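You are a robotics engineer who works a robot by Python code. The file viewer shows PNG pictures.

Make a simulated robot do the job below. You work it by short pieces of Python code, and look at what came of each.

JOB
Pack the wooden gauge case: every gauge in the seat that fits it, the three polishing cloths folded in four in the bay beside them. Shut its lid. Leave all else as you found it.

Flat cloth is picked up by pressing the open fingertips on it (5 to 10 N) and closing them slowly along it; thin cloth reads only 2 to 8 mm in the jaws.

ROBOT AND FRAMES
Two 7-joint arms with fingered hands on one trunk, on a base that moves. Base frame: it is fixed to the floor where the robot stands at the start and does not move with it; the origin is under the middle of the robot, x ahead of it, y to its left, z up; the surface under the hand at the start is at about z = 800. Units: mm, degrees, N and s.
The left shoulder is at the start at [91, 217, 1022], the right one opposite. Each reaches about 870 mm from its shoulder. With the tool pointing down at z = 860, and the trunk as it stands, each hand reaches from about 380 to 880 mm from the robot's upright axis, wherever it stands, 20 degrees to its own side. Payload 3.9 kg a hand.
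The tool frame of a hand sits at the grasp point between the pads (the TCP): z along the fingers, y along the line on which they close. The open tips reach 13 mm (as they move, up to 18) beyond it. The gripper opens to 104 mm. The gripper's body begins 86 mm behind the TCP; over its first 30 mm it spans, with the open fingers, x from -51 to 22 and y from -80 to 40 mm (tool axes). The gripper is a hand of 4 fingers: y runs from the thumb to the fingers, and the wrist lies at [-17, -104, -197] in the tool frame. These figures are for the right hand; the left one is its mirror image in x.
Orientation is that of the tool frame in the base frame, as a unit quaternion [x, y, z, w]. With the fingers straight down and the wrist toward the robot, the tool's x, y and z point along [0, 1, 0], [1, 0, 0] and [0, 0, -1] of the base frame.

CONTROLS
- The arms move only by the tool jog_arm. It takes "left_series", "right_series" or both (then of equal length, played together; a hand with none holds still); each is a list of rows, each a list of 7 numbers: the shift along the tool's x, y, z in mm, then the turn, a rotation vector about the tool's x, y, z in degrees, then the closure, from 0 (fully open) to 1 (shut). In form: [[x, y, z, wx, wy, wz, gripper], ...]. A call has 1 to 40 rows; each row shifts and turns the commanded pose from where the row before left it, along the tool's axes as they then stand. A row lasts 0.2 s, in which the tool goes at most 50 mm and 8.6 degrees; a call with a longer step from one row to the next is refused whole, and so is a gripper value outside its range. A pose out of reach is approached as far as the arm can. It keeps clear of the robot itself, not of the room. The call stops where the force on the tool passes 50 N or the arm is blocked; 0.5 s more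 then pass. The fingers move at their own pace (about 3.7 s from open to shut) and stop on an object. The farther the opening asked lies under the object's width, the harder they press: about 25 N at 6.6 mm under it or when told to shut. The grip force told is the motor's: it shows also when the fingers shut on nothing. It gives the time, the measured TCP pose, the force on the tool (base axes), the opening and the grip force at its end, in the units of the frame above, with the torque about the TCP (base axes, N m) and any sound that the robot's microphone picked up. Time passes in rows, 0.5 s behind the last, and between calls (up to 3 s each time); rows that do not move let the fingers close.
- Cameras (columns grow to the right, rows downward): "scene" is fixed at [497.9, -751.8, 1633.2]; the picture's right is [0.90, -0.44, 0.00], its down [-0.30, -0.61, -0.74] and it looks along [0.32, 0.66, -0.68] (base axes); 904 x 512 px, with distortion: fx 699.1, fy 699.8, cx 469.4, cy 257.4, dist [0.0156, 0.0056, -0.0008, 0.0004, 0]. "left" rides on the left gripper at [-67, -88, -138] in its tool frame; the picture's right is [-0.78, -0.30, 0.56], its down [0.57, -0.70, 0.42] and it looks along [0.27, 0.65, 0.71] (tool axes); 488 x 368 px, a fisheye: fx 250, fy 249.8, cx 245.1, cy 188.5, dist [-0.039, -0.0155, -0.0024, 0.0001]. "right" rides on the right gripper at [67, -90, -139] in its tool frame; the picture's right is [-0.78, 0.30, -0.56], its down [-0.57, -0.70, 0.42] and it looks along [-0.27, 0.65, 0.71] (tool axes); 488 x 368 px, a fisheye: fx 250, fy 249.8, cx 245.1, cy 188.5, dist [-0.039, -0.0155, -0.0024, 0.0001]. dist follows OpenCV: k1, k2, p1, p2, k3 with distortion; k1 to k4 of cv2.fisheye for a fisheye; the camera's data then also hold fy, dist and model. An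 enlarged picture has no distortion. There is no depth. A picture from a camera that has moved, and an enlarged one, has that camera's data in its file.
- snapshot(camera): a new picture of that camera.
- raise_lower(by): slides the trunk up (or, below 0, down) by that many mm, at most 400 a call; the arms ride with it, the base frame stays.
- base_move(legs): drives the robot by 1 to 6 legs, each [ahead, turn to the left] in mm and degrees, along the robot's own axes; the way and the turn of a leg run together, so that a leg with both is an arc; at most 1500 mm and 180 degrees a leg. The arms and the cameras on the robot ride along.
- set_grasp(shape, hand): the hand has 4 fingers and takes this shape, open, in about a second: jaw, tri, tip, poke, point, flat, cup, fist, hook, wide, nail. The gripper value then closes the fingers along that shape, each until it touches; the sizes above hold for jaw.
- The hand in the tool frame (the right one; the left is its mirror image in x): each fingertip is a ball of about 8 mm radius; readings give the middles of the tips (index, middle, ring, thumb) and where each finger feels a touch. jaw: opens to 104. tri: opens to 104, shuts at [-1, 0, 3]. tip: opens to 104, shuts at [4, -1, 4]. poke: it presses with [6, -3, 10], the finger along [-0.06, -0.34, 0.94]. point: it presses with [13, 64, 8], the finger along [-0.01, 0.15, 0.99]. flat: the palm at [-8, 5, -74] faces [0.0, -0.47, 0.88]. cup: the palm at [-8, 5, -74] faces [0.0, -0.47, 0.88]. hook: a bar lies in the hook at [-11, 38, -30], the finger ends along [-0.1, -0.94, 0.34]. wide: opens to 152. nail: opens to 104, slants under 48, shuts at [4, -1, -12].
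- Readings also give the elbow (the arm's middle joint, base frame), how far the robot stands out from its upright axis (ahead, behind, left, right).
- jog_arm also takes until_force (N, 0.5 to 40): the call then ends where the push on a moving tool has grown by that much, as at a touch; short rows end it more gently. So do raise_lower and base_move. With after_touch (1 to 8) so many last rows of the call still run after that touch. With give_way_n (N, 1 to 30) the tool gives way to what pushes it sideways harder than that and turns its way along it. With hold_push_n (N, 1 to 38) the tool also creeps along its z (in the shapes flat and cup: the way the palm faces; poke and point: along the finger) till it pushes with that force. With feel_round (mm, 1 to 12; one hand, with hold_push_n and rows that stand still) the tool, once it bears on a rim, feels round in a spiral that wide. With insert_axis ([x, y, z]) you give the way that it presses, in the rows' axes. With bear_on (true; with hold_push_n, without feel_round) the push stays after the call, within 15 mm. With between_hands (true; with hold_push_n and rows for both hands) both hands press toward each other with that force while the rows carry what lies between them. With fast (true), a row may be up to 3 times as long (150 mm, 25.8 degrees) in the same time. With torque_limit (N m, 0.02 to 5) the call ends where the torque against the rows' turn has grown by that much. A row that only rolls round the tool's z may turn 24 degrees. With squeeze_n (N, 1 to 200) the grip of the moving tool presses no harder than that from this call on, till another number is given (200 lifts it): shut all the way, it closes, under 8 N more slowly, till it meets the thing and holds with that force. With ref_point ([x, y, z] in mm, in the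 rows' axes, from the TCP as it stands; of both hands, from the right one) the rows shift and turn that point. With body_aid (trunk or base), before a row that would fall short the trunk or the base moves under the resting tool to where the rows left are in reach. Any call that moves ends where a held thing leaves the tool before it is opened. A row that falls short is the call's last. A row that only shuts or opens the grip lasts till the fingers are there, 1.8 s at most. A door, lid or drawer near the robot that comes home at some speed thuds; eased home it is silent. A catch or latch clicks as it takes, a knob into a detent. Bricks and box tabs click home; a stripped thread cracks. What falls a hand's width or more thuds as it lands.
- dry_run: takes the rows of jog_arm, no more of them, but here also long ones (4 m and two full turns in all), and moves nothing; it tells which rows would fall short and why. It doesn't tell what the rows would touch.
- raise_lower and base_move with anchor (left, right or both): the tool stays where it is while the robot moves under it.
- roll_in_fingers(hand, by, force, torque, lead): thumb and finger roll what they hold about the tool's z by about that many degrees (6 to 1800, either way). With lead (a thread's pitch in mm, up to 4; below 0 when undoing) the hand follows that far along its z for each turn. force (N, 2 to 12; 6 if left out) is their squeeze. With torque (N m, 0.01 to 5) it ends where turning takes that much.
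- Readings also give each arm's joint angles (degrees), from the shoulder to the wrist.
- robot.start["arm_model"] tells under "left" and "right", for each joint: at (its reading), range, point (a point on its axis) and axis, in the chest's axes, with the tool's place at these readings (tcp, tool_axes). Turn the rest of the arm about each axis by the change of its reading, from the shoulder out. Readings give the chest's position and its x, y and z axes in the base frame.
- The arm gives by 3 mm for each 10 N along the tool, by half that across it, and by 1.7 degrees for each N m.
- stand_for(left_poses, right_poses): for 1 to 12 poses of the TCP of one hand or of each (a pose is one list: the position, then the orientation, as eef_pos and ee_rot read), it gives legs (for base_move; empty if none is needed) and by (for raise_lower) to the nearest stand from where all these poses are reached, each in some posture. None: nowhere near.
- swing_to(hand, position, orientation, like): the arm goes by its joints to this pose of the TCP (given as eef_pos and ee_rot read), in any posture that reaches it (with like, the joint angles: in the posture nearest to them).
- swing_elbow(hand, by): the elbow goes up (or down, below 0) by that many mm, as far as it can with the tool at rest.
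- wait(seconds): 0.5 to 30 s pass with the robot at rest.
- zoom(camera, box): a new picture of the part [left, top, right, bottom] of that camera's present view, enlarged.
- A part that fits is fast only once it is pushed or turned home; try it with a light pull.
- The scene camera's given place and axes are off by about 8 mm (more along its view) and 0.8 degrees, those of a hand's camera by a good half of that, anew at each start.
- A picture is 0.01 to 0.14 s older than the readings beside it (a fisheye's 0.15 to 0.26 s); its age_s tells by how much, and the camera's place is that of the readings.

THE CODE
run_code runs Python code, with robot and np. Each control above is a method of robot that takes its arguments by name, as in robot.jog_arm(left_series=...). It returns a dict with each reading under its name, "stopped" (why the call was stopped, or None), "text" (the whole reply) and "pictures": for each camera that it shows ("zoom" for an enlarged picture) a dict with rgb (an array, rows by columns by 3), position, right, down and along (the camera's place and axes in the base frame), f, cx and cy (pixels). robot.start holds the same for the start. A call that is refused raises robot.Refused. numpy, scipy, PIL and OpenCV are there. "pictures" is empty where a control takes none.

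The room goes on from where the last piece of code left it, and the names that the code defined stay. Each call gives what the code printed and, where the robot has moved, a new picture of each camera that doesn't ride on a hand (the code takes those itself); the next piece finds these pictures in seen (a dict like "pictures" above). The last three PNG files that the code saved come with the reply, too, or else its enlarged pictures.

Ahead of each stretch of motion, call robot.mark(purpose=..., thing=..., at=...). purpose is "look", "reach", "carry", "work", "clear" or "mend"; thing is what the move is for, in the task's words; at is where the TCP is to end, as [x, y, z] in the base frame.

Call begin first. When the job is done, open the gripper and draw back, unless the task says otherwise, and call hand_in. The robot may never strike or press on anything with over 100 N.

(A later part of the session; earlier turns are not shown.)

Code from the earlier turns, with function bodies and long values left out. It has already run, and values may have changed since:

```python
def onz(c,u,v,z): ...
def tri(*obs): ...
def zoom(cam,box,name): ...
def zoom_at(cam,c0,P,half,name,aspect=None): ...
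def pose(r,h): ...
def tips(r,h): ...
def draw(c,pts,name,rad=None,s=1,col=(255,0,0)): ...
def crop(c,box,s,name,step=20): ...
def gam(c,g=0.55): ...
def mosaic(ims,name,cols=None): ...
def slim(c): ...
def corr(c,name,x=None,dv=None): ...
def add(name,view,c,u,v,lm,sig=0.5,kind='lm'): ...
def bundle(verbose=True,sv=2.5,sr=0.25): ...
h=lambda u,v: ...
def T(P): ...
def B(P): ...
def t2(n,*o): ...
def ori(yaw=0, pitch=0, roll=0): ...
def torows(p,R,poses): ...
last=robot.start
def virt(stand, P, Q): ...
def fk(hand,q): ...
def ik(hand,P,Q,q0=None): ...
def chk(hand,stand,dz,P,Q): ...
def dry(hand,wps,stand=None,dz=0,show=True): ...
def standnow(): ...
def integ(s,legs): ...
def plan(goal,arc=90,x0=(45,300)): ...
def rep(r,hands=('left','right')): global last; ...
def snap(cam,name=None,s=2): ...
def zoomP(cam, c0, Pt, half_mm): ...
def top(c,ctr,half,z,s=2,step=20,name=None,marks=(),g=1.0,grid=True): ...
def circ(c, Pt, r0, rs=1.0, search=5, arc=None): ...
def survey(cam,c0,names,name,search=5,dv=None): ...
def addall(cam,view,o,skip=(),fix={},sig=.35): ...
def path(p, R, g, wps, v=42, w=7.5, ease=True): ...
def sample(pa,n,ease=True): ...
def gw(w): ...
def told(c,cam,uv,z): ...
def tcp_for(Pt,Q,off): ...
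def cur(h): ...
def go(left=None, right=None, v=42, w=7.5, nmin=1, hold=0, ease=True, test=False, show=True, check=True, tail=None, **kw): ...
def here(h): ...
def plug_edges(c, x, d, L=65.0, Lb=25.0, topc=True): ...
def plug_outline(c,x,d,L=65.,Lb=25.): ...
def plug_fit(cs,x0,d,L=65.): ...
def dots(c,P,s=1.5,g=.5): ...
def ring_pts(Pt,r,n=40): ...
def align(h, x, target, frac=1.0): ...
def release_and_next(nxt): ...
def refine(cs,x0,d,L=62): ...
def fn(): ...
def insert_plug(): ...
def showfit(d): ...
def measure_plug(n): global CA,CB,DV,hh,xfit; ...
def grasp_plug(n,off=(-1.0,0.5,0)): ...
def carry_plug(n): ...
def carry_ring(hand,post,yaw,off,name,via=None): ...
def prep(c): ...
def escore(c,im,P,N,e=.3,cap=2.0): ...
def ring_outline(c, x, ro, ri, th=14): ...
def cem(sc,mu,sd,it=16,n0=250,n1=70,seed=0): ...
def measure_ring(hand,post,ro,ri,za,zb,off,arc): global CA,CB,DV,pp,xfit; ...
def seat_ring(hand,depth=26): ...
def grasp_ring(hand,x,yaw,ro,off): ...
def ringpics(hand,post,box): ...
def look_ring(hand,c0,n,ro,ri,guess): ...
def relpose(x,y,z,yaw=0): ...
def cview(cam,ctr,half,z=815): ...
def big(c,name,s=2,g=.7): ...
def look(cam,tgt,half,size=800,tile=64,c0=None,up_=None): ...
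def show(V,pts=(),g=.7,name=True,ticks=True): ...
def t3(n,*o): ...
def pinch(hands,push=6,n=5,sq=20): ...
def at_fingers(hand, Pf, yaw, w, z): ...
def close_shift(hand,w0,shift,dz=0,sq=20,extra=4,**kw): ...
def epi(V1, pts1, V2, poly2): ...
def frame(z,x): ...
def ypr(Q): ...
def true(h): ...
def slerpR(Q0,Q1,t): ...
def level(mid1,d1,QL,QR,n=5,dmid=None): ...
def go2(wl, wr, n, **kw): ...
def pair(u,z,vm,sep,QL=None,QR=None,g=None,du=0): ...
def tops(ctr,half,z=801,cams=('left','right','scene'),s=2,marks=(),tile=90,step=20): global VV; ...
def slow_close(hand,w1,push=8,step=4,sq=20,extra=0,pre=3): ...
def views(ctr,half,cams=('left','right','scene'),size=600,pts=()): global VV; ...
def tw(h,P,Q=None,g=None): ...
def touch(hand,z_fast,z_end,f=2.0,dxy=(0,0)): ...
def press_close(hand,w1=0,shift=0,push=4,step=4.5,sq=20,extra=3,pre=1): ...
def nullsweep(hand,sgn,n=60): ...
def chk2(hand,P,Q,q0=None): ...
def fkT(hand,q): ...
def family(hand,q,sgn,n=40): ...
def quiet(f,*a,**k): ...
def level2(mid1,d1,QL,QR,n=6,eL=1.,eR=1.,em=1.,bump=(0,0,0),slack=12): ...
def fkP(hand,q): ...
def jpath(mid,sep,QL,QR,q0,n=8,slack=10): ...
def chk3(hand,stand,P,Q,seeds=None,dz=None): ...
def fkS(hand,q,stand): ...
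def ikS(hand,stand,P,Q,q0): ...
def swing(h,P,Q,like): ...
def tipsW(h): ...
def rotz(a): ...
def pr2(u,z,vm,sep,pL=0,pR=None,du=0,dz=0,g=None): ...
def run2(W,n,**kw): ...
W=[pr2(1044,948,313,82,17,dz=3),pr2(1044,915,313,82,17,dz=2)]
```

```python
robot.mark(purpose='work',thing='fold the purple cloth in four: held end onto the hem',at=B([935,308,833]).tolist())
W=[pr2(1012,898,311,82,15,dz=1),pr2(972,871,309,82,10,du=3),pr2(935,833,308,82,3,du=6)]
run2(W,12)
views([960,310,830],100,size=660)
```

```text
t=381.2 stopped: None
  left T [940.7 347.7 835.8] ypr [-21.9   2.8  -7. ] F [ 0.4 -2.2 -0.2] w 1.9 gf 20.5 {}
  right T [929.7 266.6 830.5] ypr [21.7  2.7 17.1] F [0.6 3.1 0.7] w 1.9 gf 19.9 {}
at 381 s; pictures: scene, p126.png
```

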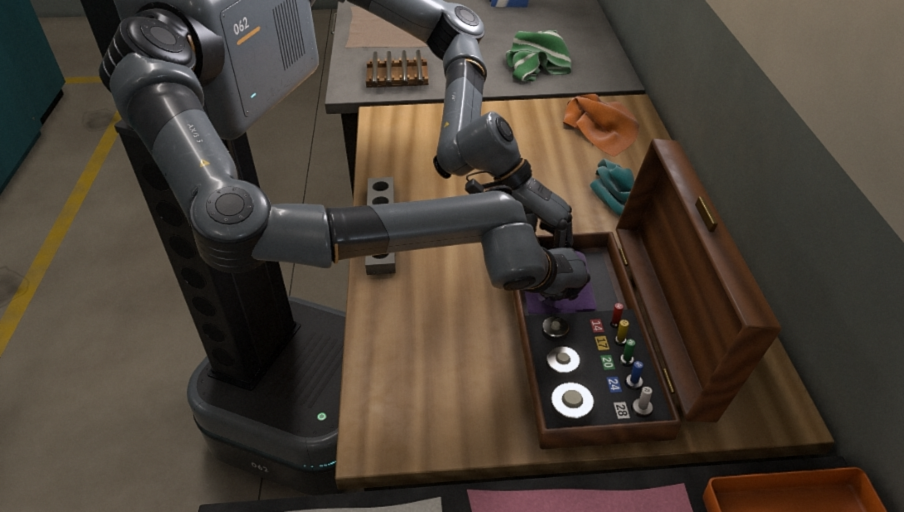

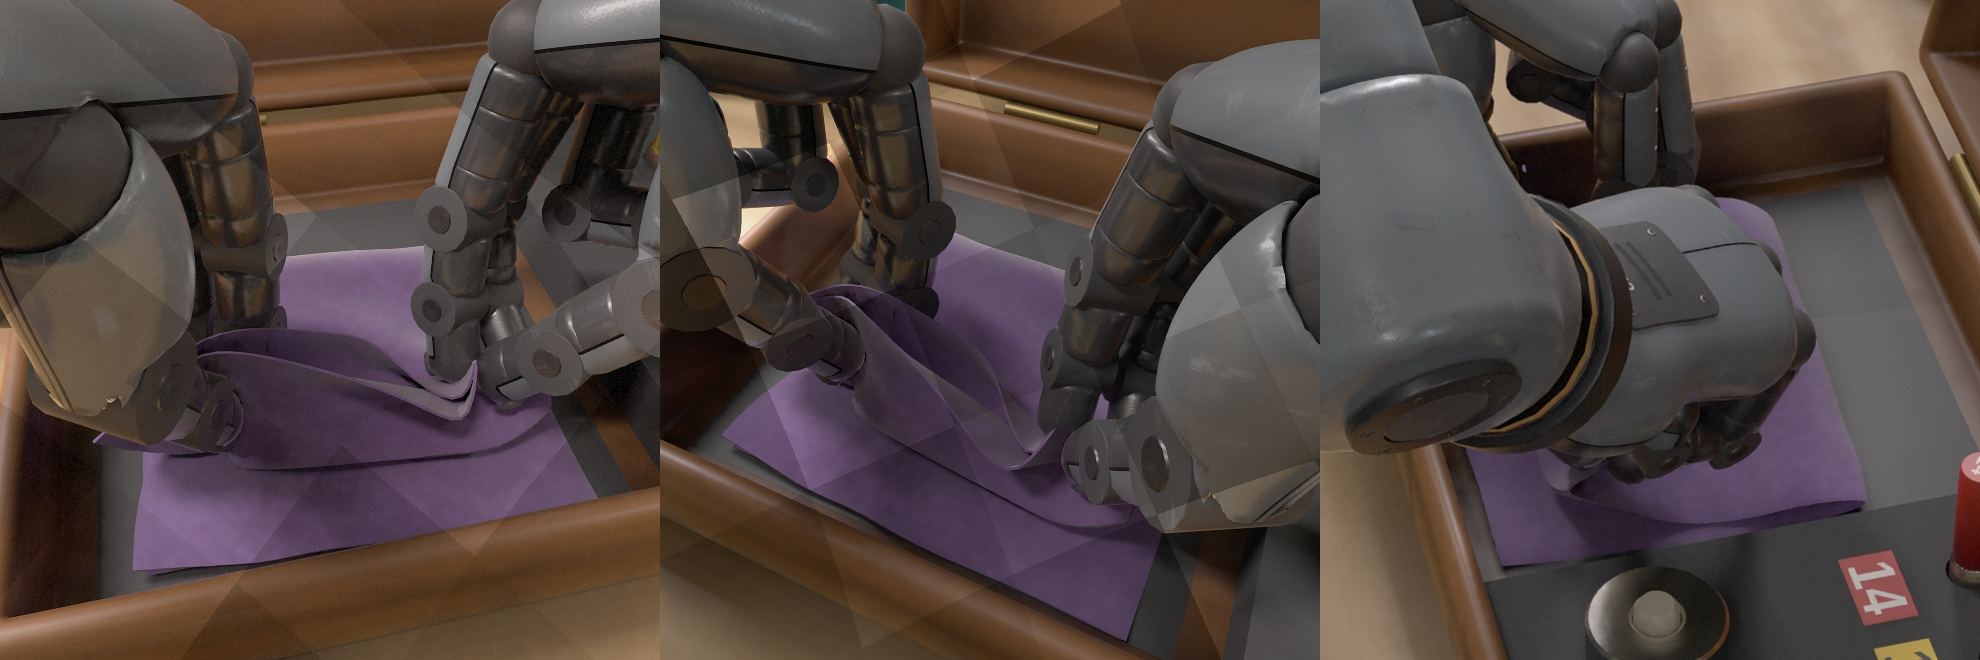

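```python
robot.mark(purpose='clear',thing='let go of the purple cloth, folded in four in the bay',at=B([905,308,930]).tolist())
run2([pr2(935,833.5,308,82,3,du=6,g=gw(20))],4)
W=[pr2(925,843,308,83,2,du=6),pr2(908,861,308,85,2,du=4),pr2(900,935,312,125,2,g=gw(40))]
run2(W,10)
tops([970,310],110,z=812,s=3)
views([960,310,815],100,size=660)
```

```text
t=382.9 stopped: None
  left T [941.  347.9 836.3] ypr [-22.    2.9  -7. ] F [0.5 0.1 0. ] w 20.4 gf 0.0 {}
  right T [929.9 266.5 831.1] ypr [21.7  2.6 17. ] F [ 0.4  0.4 -0.3] w 17.0 gf 0.0 {}
t=385.3 stopped: None
  left T [903.1 373.6 938.5] ypr [-22.    2.1  -7.4] F [0.2 0.2 0.1] w 40.3 gf 0.0 {}
  right T [897.8 248.9 933. ] ypr [22.1  1.9 17.4] F [0.2 0.7 0.2] w 36.6 gf 0.0 {}
at 385 s; pictures: scene, p127.png, p128.png
```

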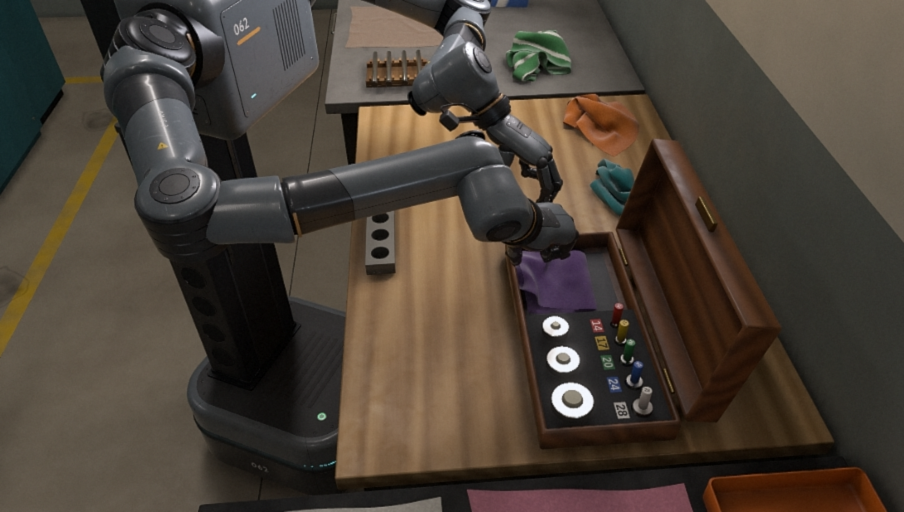

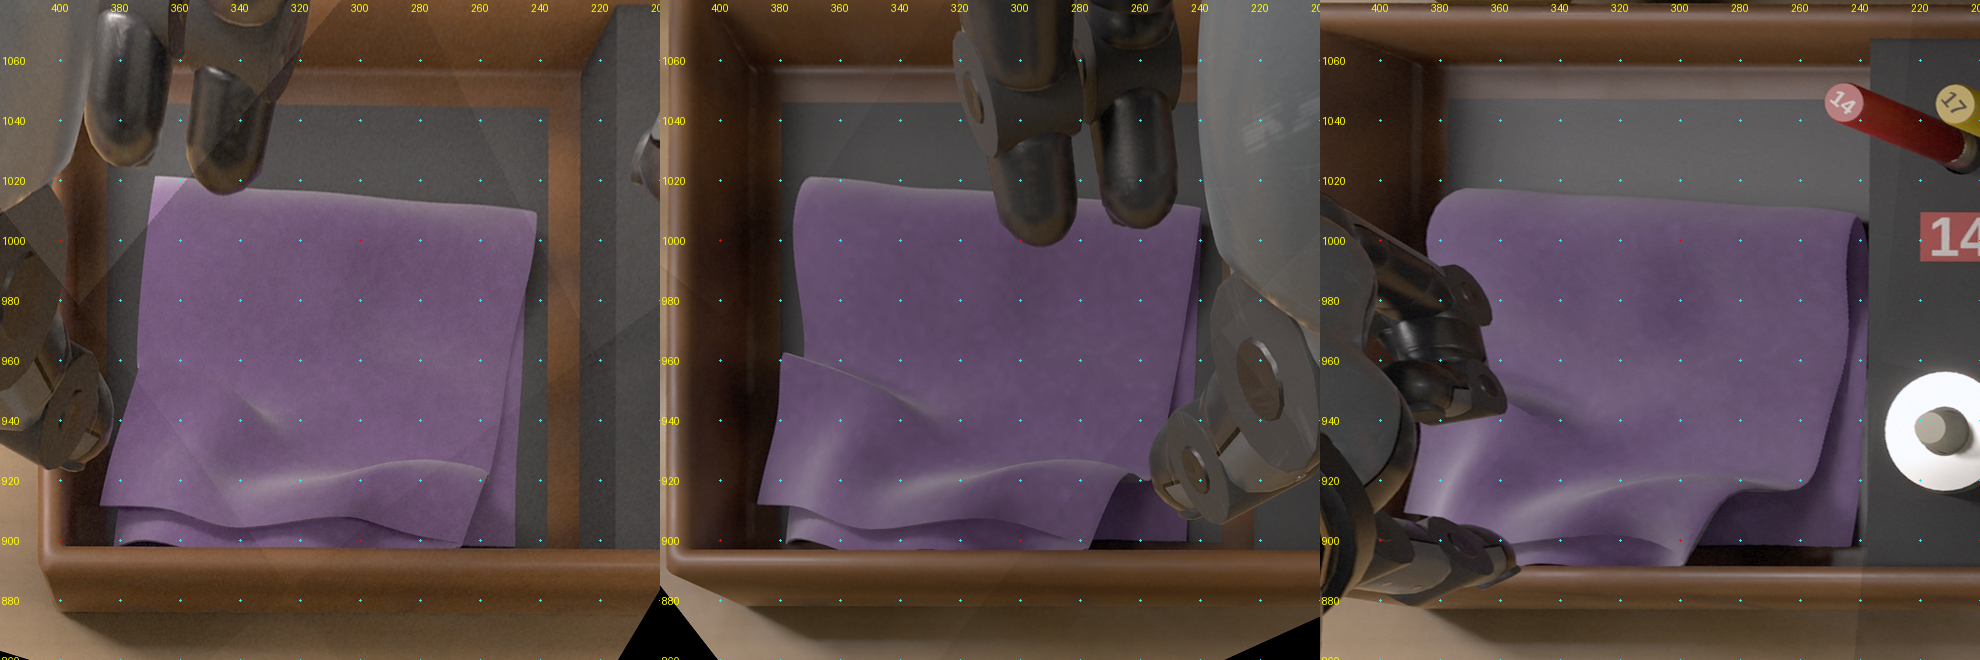

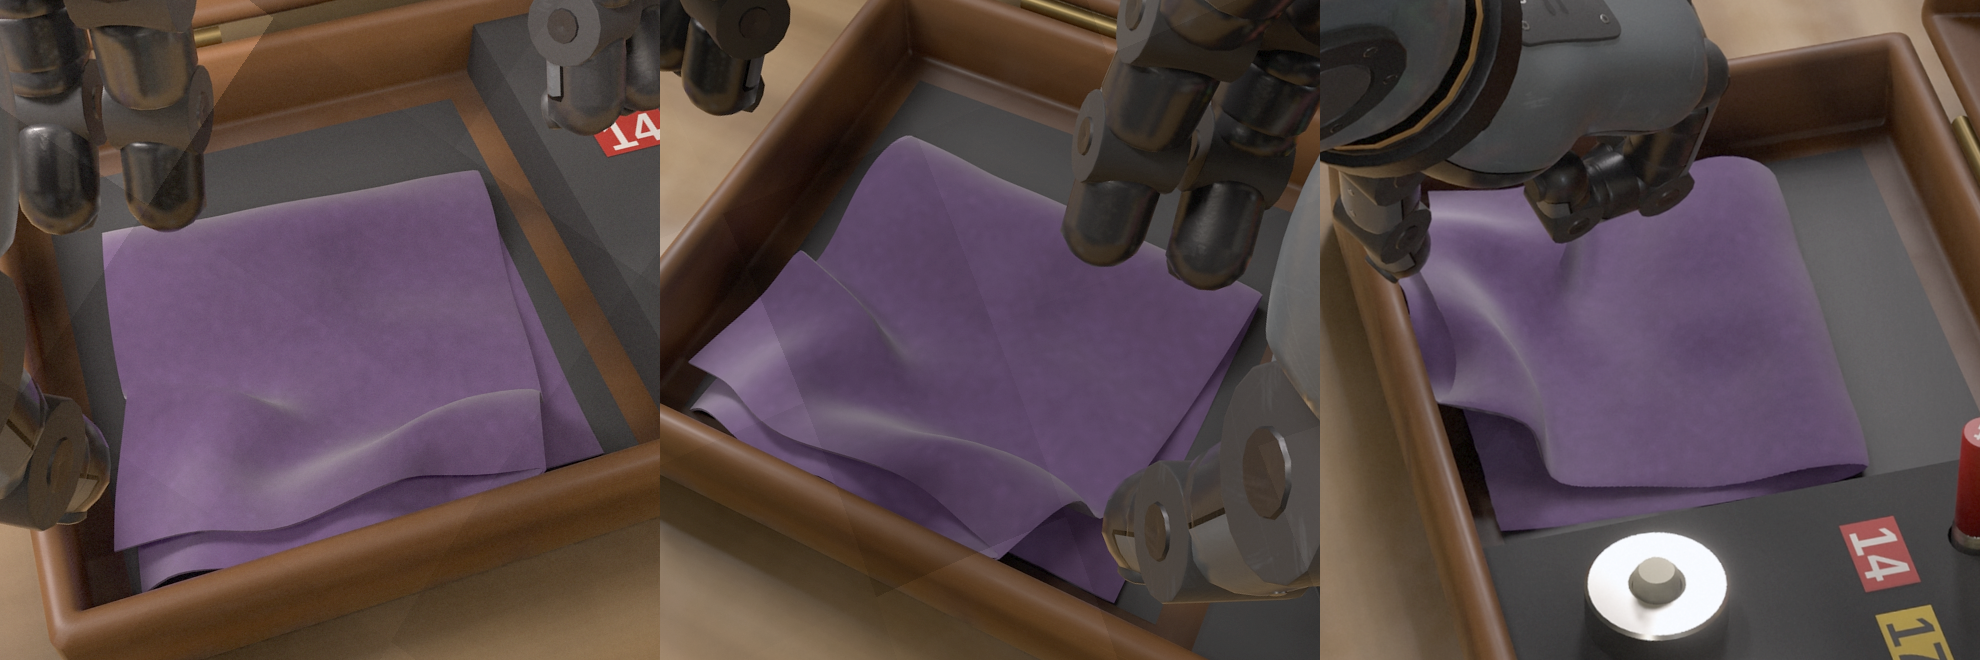

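```python
t3('top crease corner',(VV['left'],545,470),(VV['right'],338,558),(VV['scene'],117,403))
t3('top open corner outer',(VV['left'],115,549),(VV['right'],30,362),(VV['scene'],110,191))
t3('bottom crease corner',(VV['left'],602,455),(VV['right'],458,602),(VV['scene'],182,530))
t3('centre corner',(VV['left'],480,171),(VV['right'],600,293),(VV['scene'],545,465))
t3('back left',(VV['left'],103,233),(VV['right'],250,137))
t3('kink left',(VV['left'],124,398),(VV['right'],146,251))
t3('inner open corner',(VV['left'],143,588),(VV['right'],34,411))
```

```text
top crease corner [888.2 274.5 836.1] [0.8 1.6 1.1]
top open corner outer [909.5 385.3 817.2] [0.7 1.4 0.9]
bottom crease corner [899.8 245.6 808.1] [1.8 2.6 1.1]
centre corner [1007.8  240.6  813.4] [0.7 1.5 0.9]
back left [1017.5  367.9  815.8] [0.1 0.1]
kink left [958.6 374.5 814.7] [2.4 2.4]
inner open corner [902.8 382.  801.3] [0.4 0.4]
at 385 s; pictures: none, as the robot has not moved
```

```python
views([1140,580,815],130,size=660)
```

```text
at 385 s; pictures: p129.png
```

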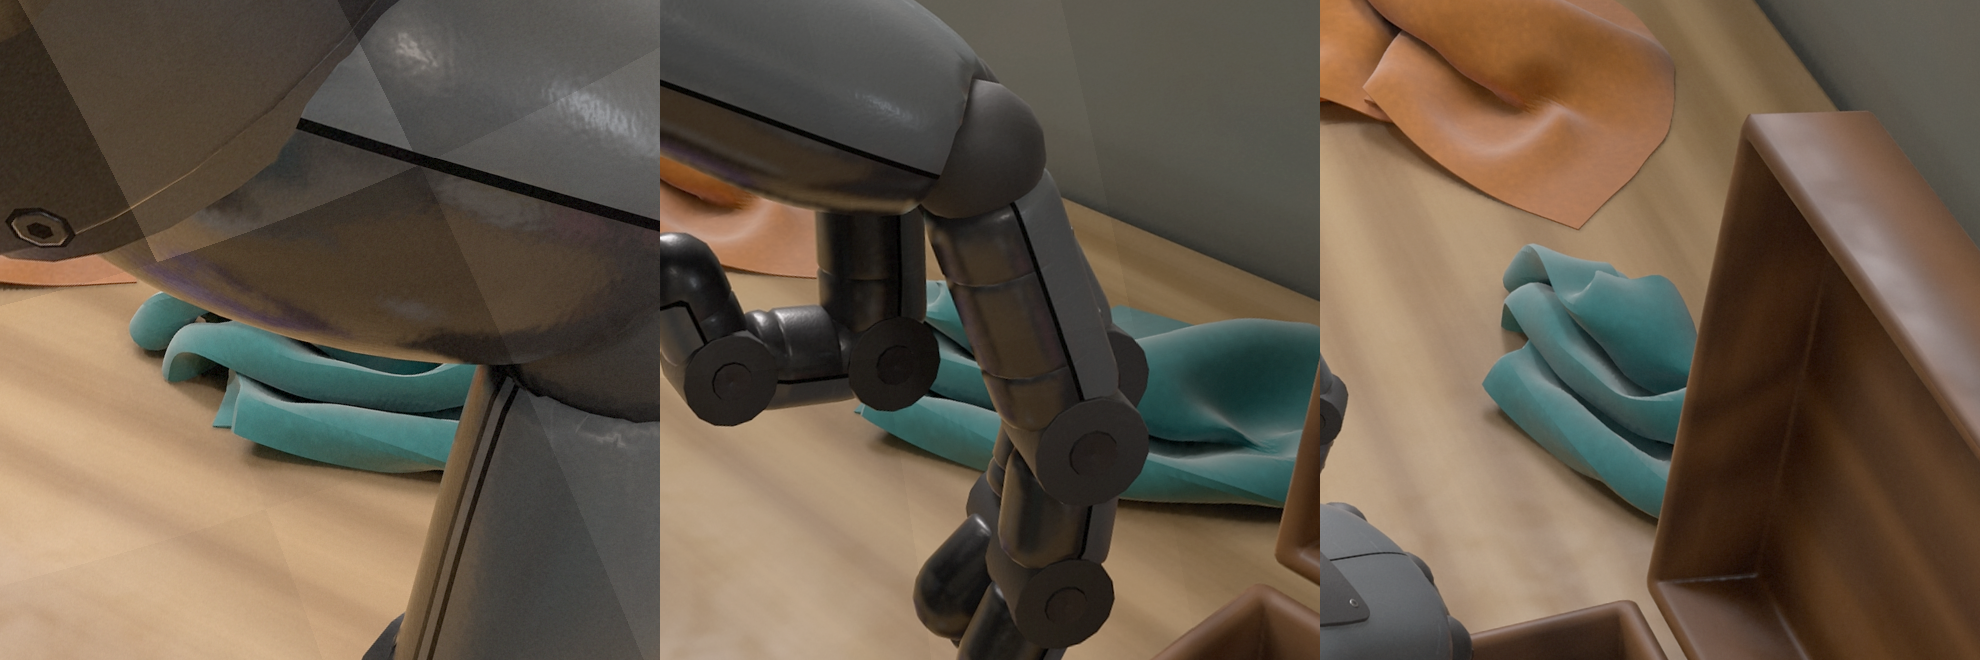

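```python
robot.mark(purpose='work',thing='smooth the top layer of the folded purple cloth',at=B([968,268,832]).tolist())
Qs=ori(0,-16,0)
go(left=[tw('left',[960,500,945],ori(-22,0,-4)),tw('left',[1085,655,935],ori(-15,0,0))],right=[tw('right',[915,255,925],ori(15,-3,10)),tw('right',[946,276,848],Qs)],v=35)
print(tipsW('right'))
go(right=[tw('right',[946,276,824])],v=3,ease=False,until_force=1.5,check=False)
print(tipsW('right'))
```

```text
t=387.8 stopped: None
  left T [1088.5  654.6  938.8] ypr [-15.3  -0.2   0.2] F [ 0.4 -0.   0.3] w 40.3 gf 0.1 {}
  right T [943.3 275.3 845.4] ypr [ -0.2 -16.1   0. ] F [ 0.2 -0.   0. ] w 36.6 gf 0.2 {}
[array([970.7, 285.4, 835.8]), array([970.7, 264.7, 835.3]), array([953.1, 244.4, 901.5]), array([917.8, 276.1, 852.9])]
t=390.0 stopped: stopped in row 8 (right hand): the force on the tool changed by as much as was asked; the commanded pose now lies on the row's line, as far along as the tool got
  right T [943.6 275.6 825.3] ypr [ -0.2 -16.1   0. ] F [ 0.3 -0.3  0.6] w 38.1 gf 0.0 {}
   stopped in row 8 (right hand) the force on the tool changed by as much as was asked; the commanded pose now lies on the row's line, as far along as the tool got
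  > ["stopped in row 8 (right hand): the force on the tool changed by as much as was asked; the commanded pose now lies on the row's line, as far along as the tool got"]
[array([969.4, 284.3, 816.7]), array([971. , 264.9, 815.2]), array([953.4, 244.6, 881.4]), array([918.2, 276.4, 832.8])]
at 390 s; pictures: scene
```

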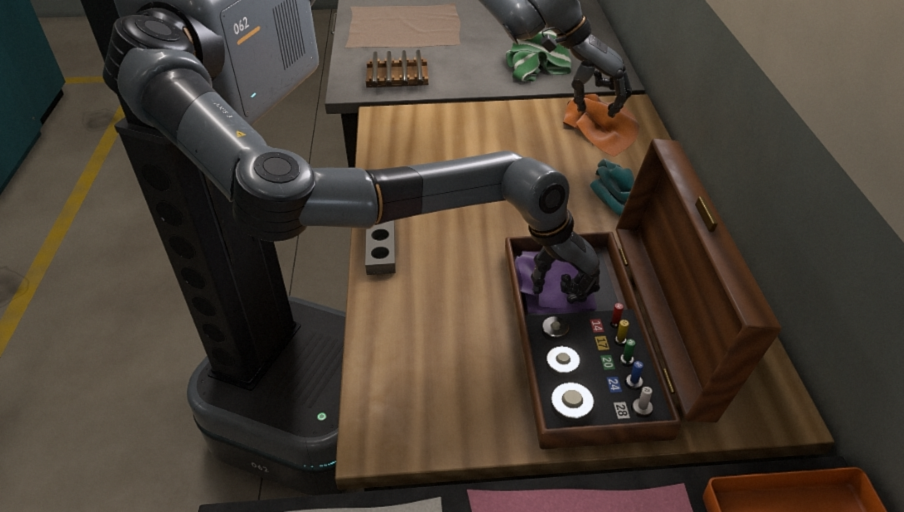

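```python
p0=here('right')
go(right=[(p0+[22,-7,-0.3],None,None)],v=5)
views([960,300,815],95,size=660,cams=('right','scene'))
```

```text
t=391.5 stopped: None
  right T [965.5 268.6 825.7] ypr [ -0.2 -16.1  -0.2] F [ 0.1 -0.3  1.5] w 38.5 gf 0.0 {}
at 392 s; pictures: scene, p130.png
```

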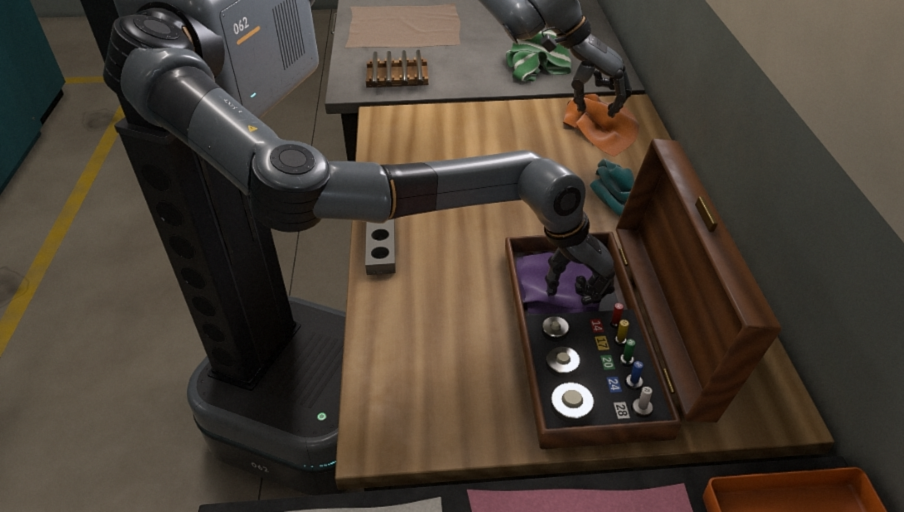

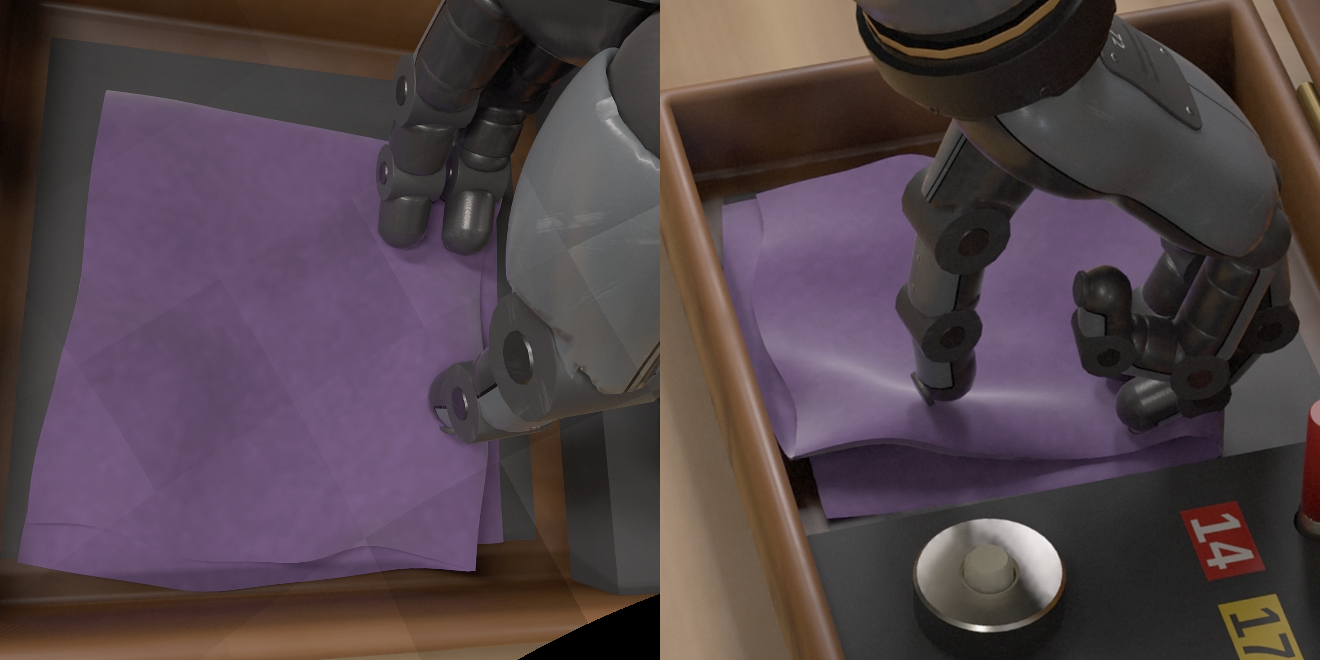

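```python
p0=here('right')
go(right=[(p0+[9,-2,0],None,None)],v=5)
robot.mark(purpose='clear',thing='right hand off the purple cloth',at=B([900,400,960]).tolist())
go(right=[(p0+[9,-2,22],None,None),tw('right',[940,300,925],ori(5,-5,5)),tw('right',[900,400,960],ori(15,0,10))],v=30)
tops([970,310],110,z=812,s=3,cams=('right','scene'))
views([1140,570,815],130,size=660)
```

```text
t=392.5 stopped: None
  right T [974.6 266.5 825.6] ypr [ -0.2 -16.1  -0.2] F [-0.4  0.1  0.6] w 37.7 gf 0.1 {}
t=394.7 stopped: None
  right T [898.  399.7 958.4] ypr [15.1  0.  10. ] F [ 0.3  0.3 -0.1] w 38.5 gf 0.0 {}
at 395 s; pictures: scene, p131.png, p132.png
```

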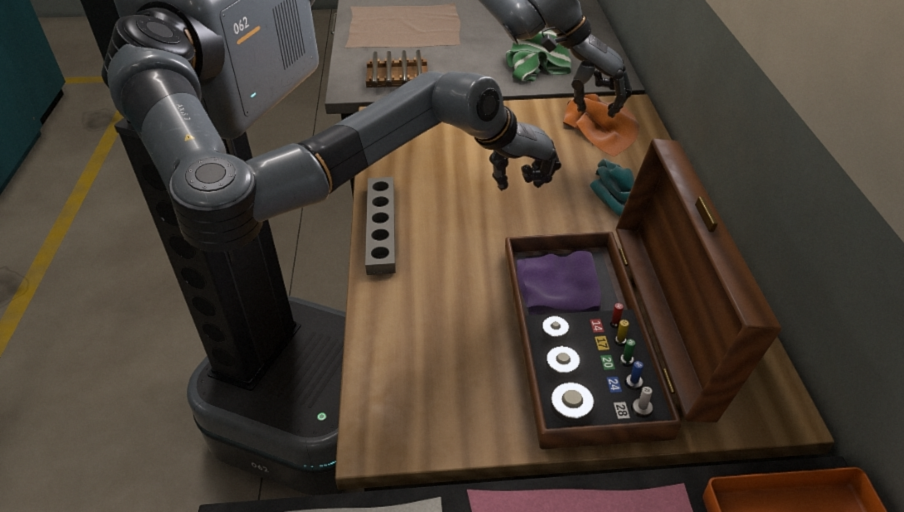

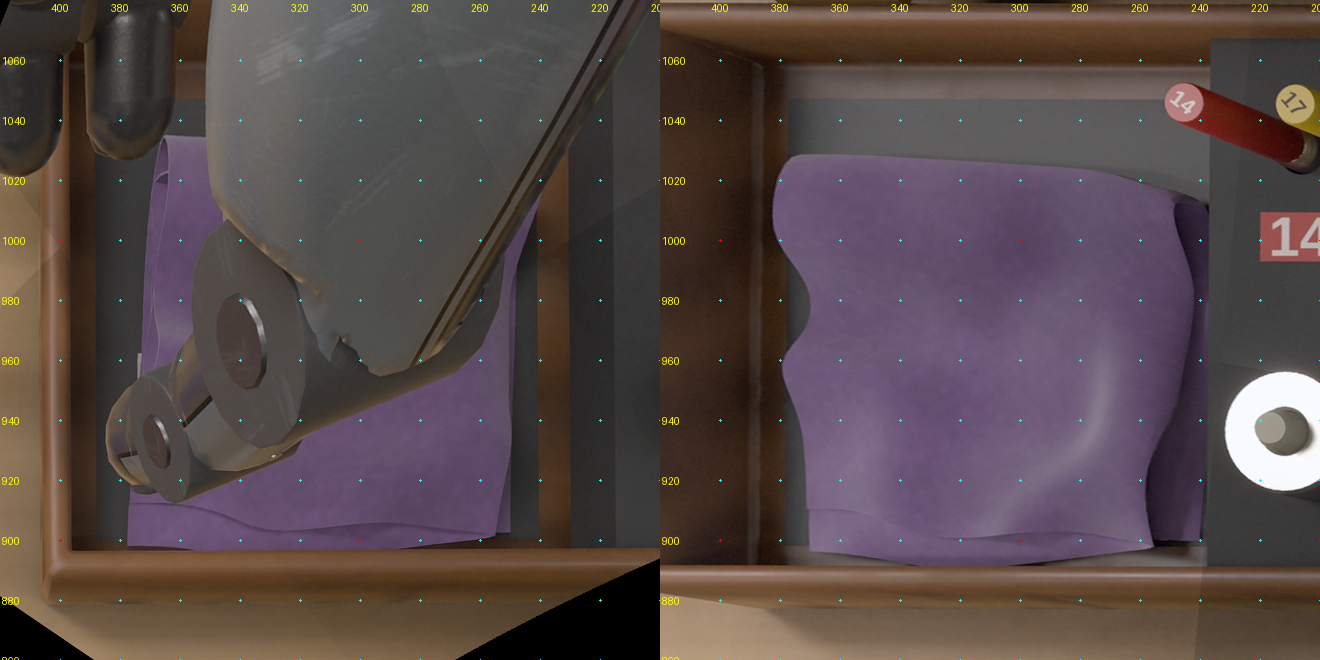

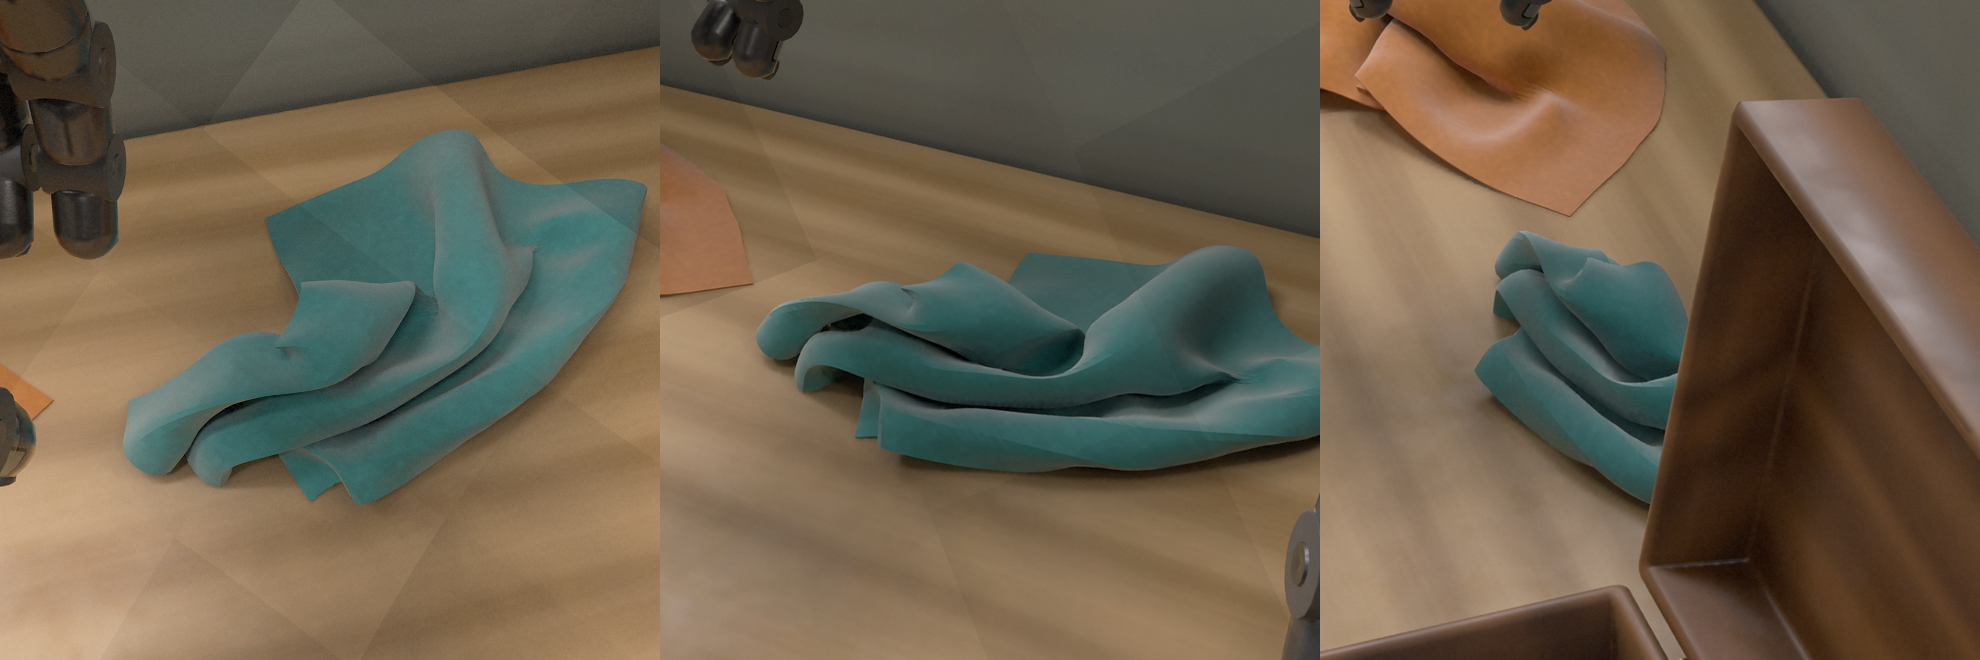

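```python
Kf=t3('far-left',(VV['left'],266,217),(VV['right'],368,253))
Kt=t3('top',(VV['left'],302,282),(VV['right'],302,262),(VV['scene'],268,258))
Kn=t3('near',(VV['left'],311,500),(VV['right'],196,437))
t3('right',(VV['left'],415,284),(VV['right'],423,332))
views([1150,585,825],60,size=660)
tops([1160,560],120,z=801,s=3,cams=('left',))
```

```text
far-left [1209.4  581.7  805.5] [1.7 1.7]
top [1126.1  578.2  854.2] [9.4 3.1 9.9]
near [1076.7  594.   803.4] [1.4 1.4]
right [1147.3  533.1  821.5] [0.8 0.8]
at 395 s; pictures: p133.png, p134.png
```

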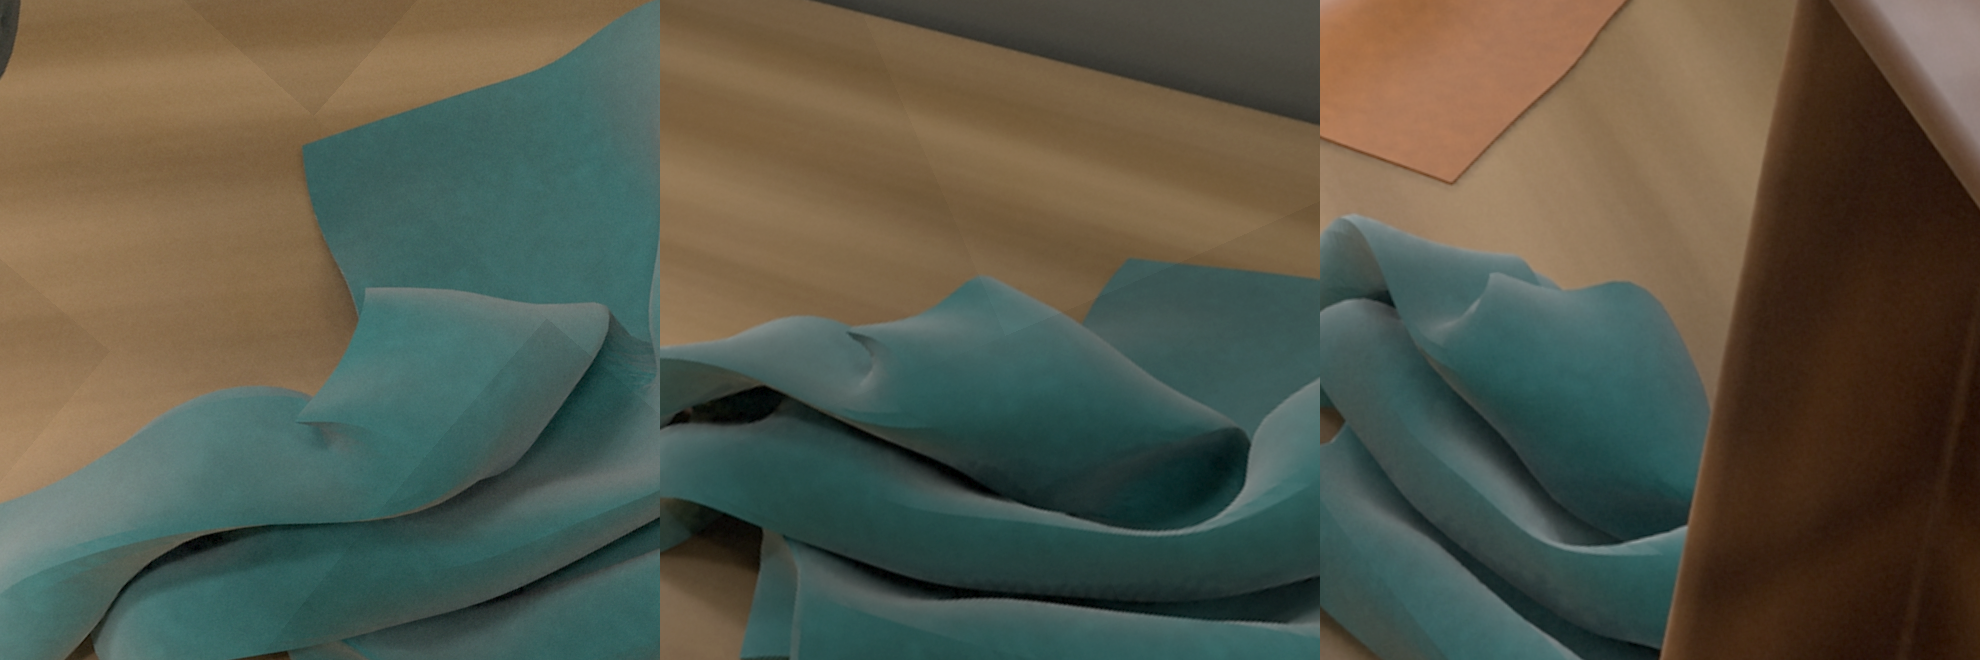

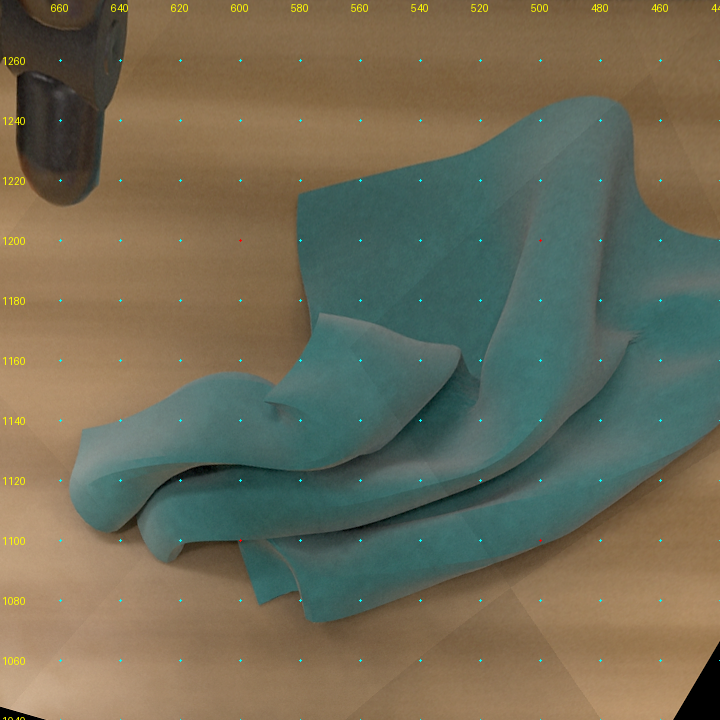

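```python
print(chk3('left',standnow(),[1205,571,812],ori(35,2),[last['left_joint angles']]))
robot.mark(purpose='reach',thing='free corner of the teal polishing cloth',at=B([1205,571,812]).tolist())
go(left=[tw('left',[1175,595,900],ori(20,2)),tw('left',[1205,571,842],ori(35,2),gw(28))],v=25)
print(last['left_joint angles'],tipsW('left'))
tops([1200,565],60,z=801,s=5,step=10,cams=('left','right'),marks=[t[:2] for t in np.array(tipsW('left'))[[0,1,3]]])
```

```text
[ 68  24 -77  34  43 -71  98] e0 m32 el[ 829  719 1087]
t=397.0 stopped: None
  left T [1207.7  570.4  845.1] ypr [34.6  2.   0.1] F [ 0.5 -0.   0.4] w 28.9 gf 0.0 {}
[63.6, 27.3, -61.7, 42.6, 31.6, -78.0, 94.4] [array([1228.1,  575.8,  839. ]), array([1215.7,  593.3,  839. ]), array([1180.5,  590.7,  895.5]), array([1187.2,  558.5,  839.1])]
at 397 s; pictures: scene, p135.png
```

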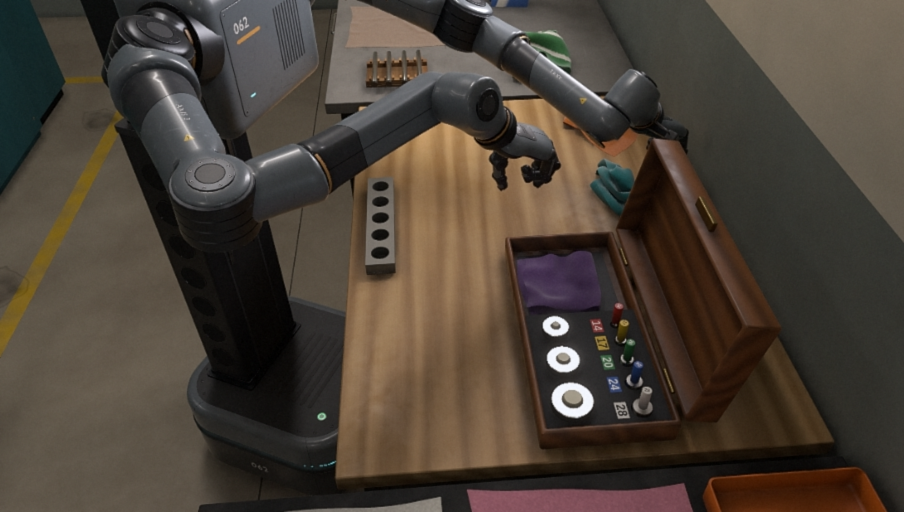

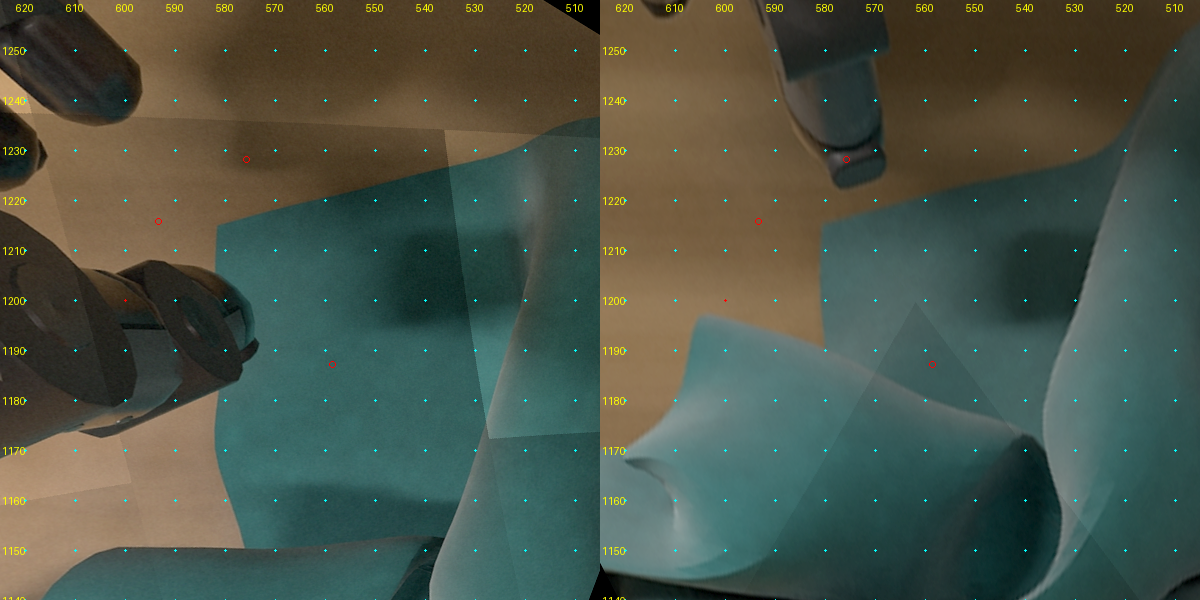

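```python
robot.mark(purpose='work',thing='pinch the teal cloth\'s corner',at=B([1201,567,812]).tolist())
touch('left',826,806,2.0,dxy=(0.5,-1.5))
press_close('left',0,shift=-3,push=5)
views(true('left'),45,size=700,cams=('left','right'))
```

```text
t=397.9 stopped: None
  left T [1208.   568.6  826. ] ypr [34.5  2.   0.1] F [-0.   0.3  0.3] w 29.2 gf 0.1 {}
t=399.4 stopped: stopped in row 5 (left hand): the force on the tool changed by as much as was asked; the commanded pose now lies on the row's line, as far along as the tool got
  left T [1207.6  568.3  817.9] ypr [34.6  2.   0.1] F [ 0.7 -0.2  2. ] w 27.0 gf 0.0 {'left_touch': [None, None, None, [-3.4, -26.9, 13.5]]}
   stopped in row 5 (left hand) the force on the tool changed by as much as was asked; the commanded pose now lies on the row's line, as far along as the tool got
  > ["stopped in row 5 (left hand): the force on the tool changed by as much as was asked; the commanded pose now lies on the row's line, as far along as the tool got"]
t=402.5 stopped: stopped in row 11 (left hand): the held thing left the tool; the commanded pose is now the measured one
  left T [1207.3  568.1  817.2] ypr [34.7  2.5 -0.2] F [ 1.3 -0.3  3.9] w 0.0 gf 0.0 {'left_mean force': [1.53, 0.1, 5.9]}
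   stopped in row 11 (left hand) the held thing left the tool; the commanded pose is now the measured one
t=403.8 stopped: None
  left T [1207.7  567.2  817. ] ypr [34.5  2.3 -0.2] F [ 0.6 -0.3  5.1] w 0.0 gf 19.8 {'left_mean force': [0.51, -0.53, 4.79]}
[[-6.8, 4.1, 3.4], [10.8, -0.4, 3.1], [30.4, -6.4, -62.5], [0.5, -2.9, 2.9]]
at 404 s; pictures: scene, p136.png
```

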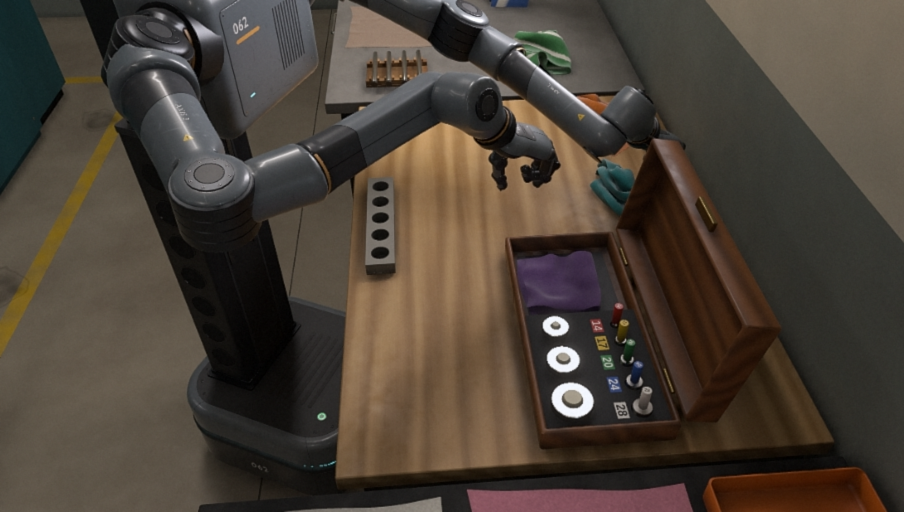

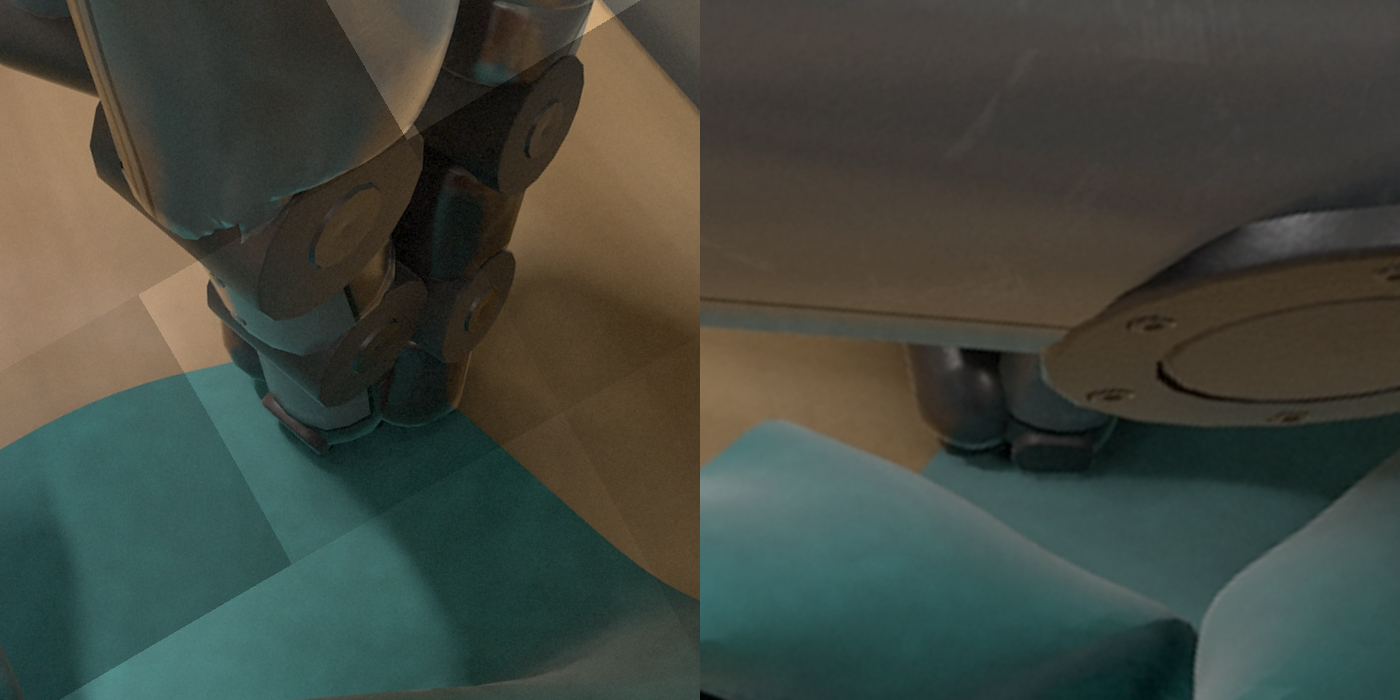

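```python
robot.mark(purpose='mend',thing='pinch the teal cloth\'s corner anew',at=B([1210,572,835]).tolist())
p0=here('left')
go(left=[(p0+[0,0,10],None,None),(p0+[3,2,22],ori(35,-2.5),gw(32))],v=6,nmin=6,hold=1)
print(tipsW('left'))
tops([1200,565],60,z=801,s=5,step=10,cams=('left','right'),marks=[t[:2] for t in np.array(tipsW('left'))[[0,1,3]]])
```

```text
t=405.7 stopped: None
  left T [1210.2  569.3  836.6] ypr [35.  -2.5  0.2] F [ 0.6 -0.1 -0.1] w 28.5 gf 0.0 {}
[array([1230.7,  575.5,  828.6]), array([1221.1,  593.3,  828.3]), array([1185.4,  591.7,  888. ]), array([1186.8,  555.9,  831.4])]
at 406 s; pictures: scene, p137.png
```

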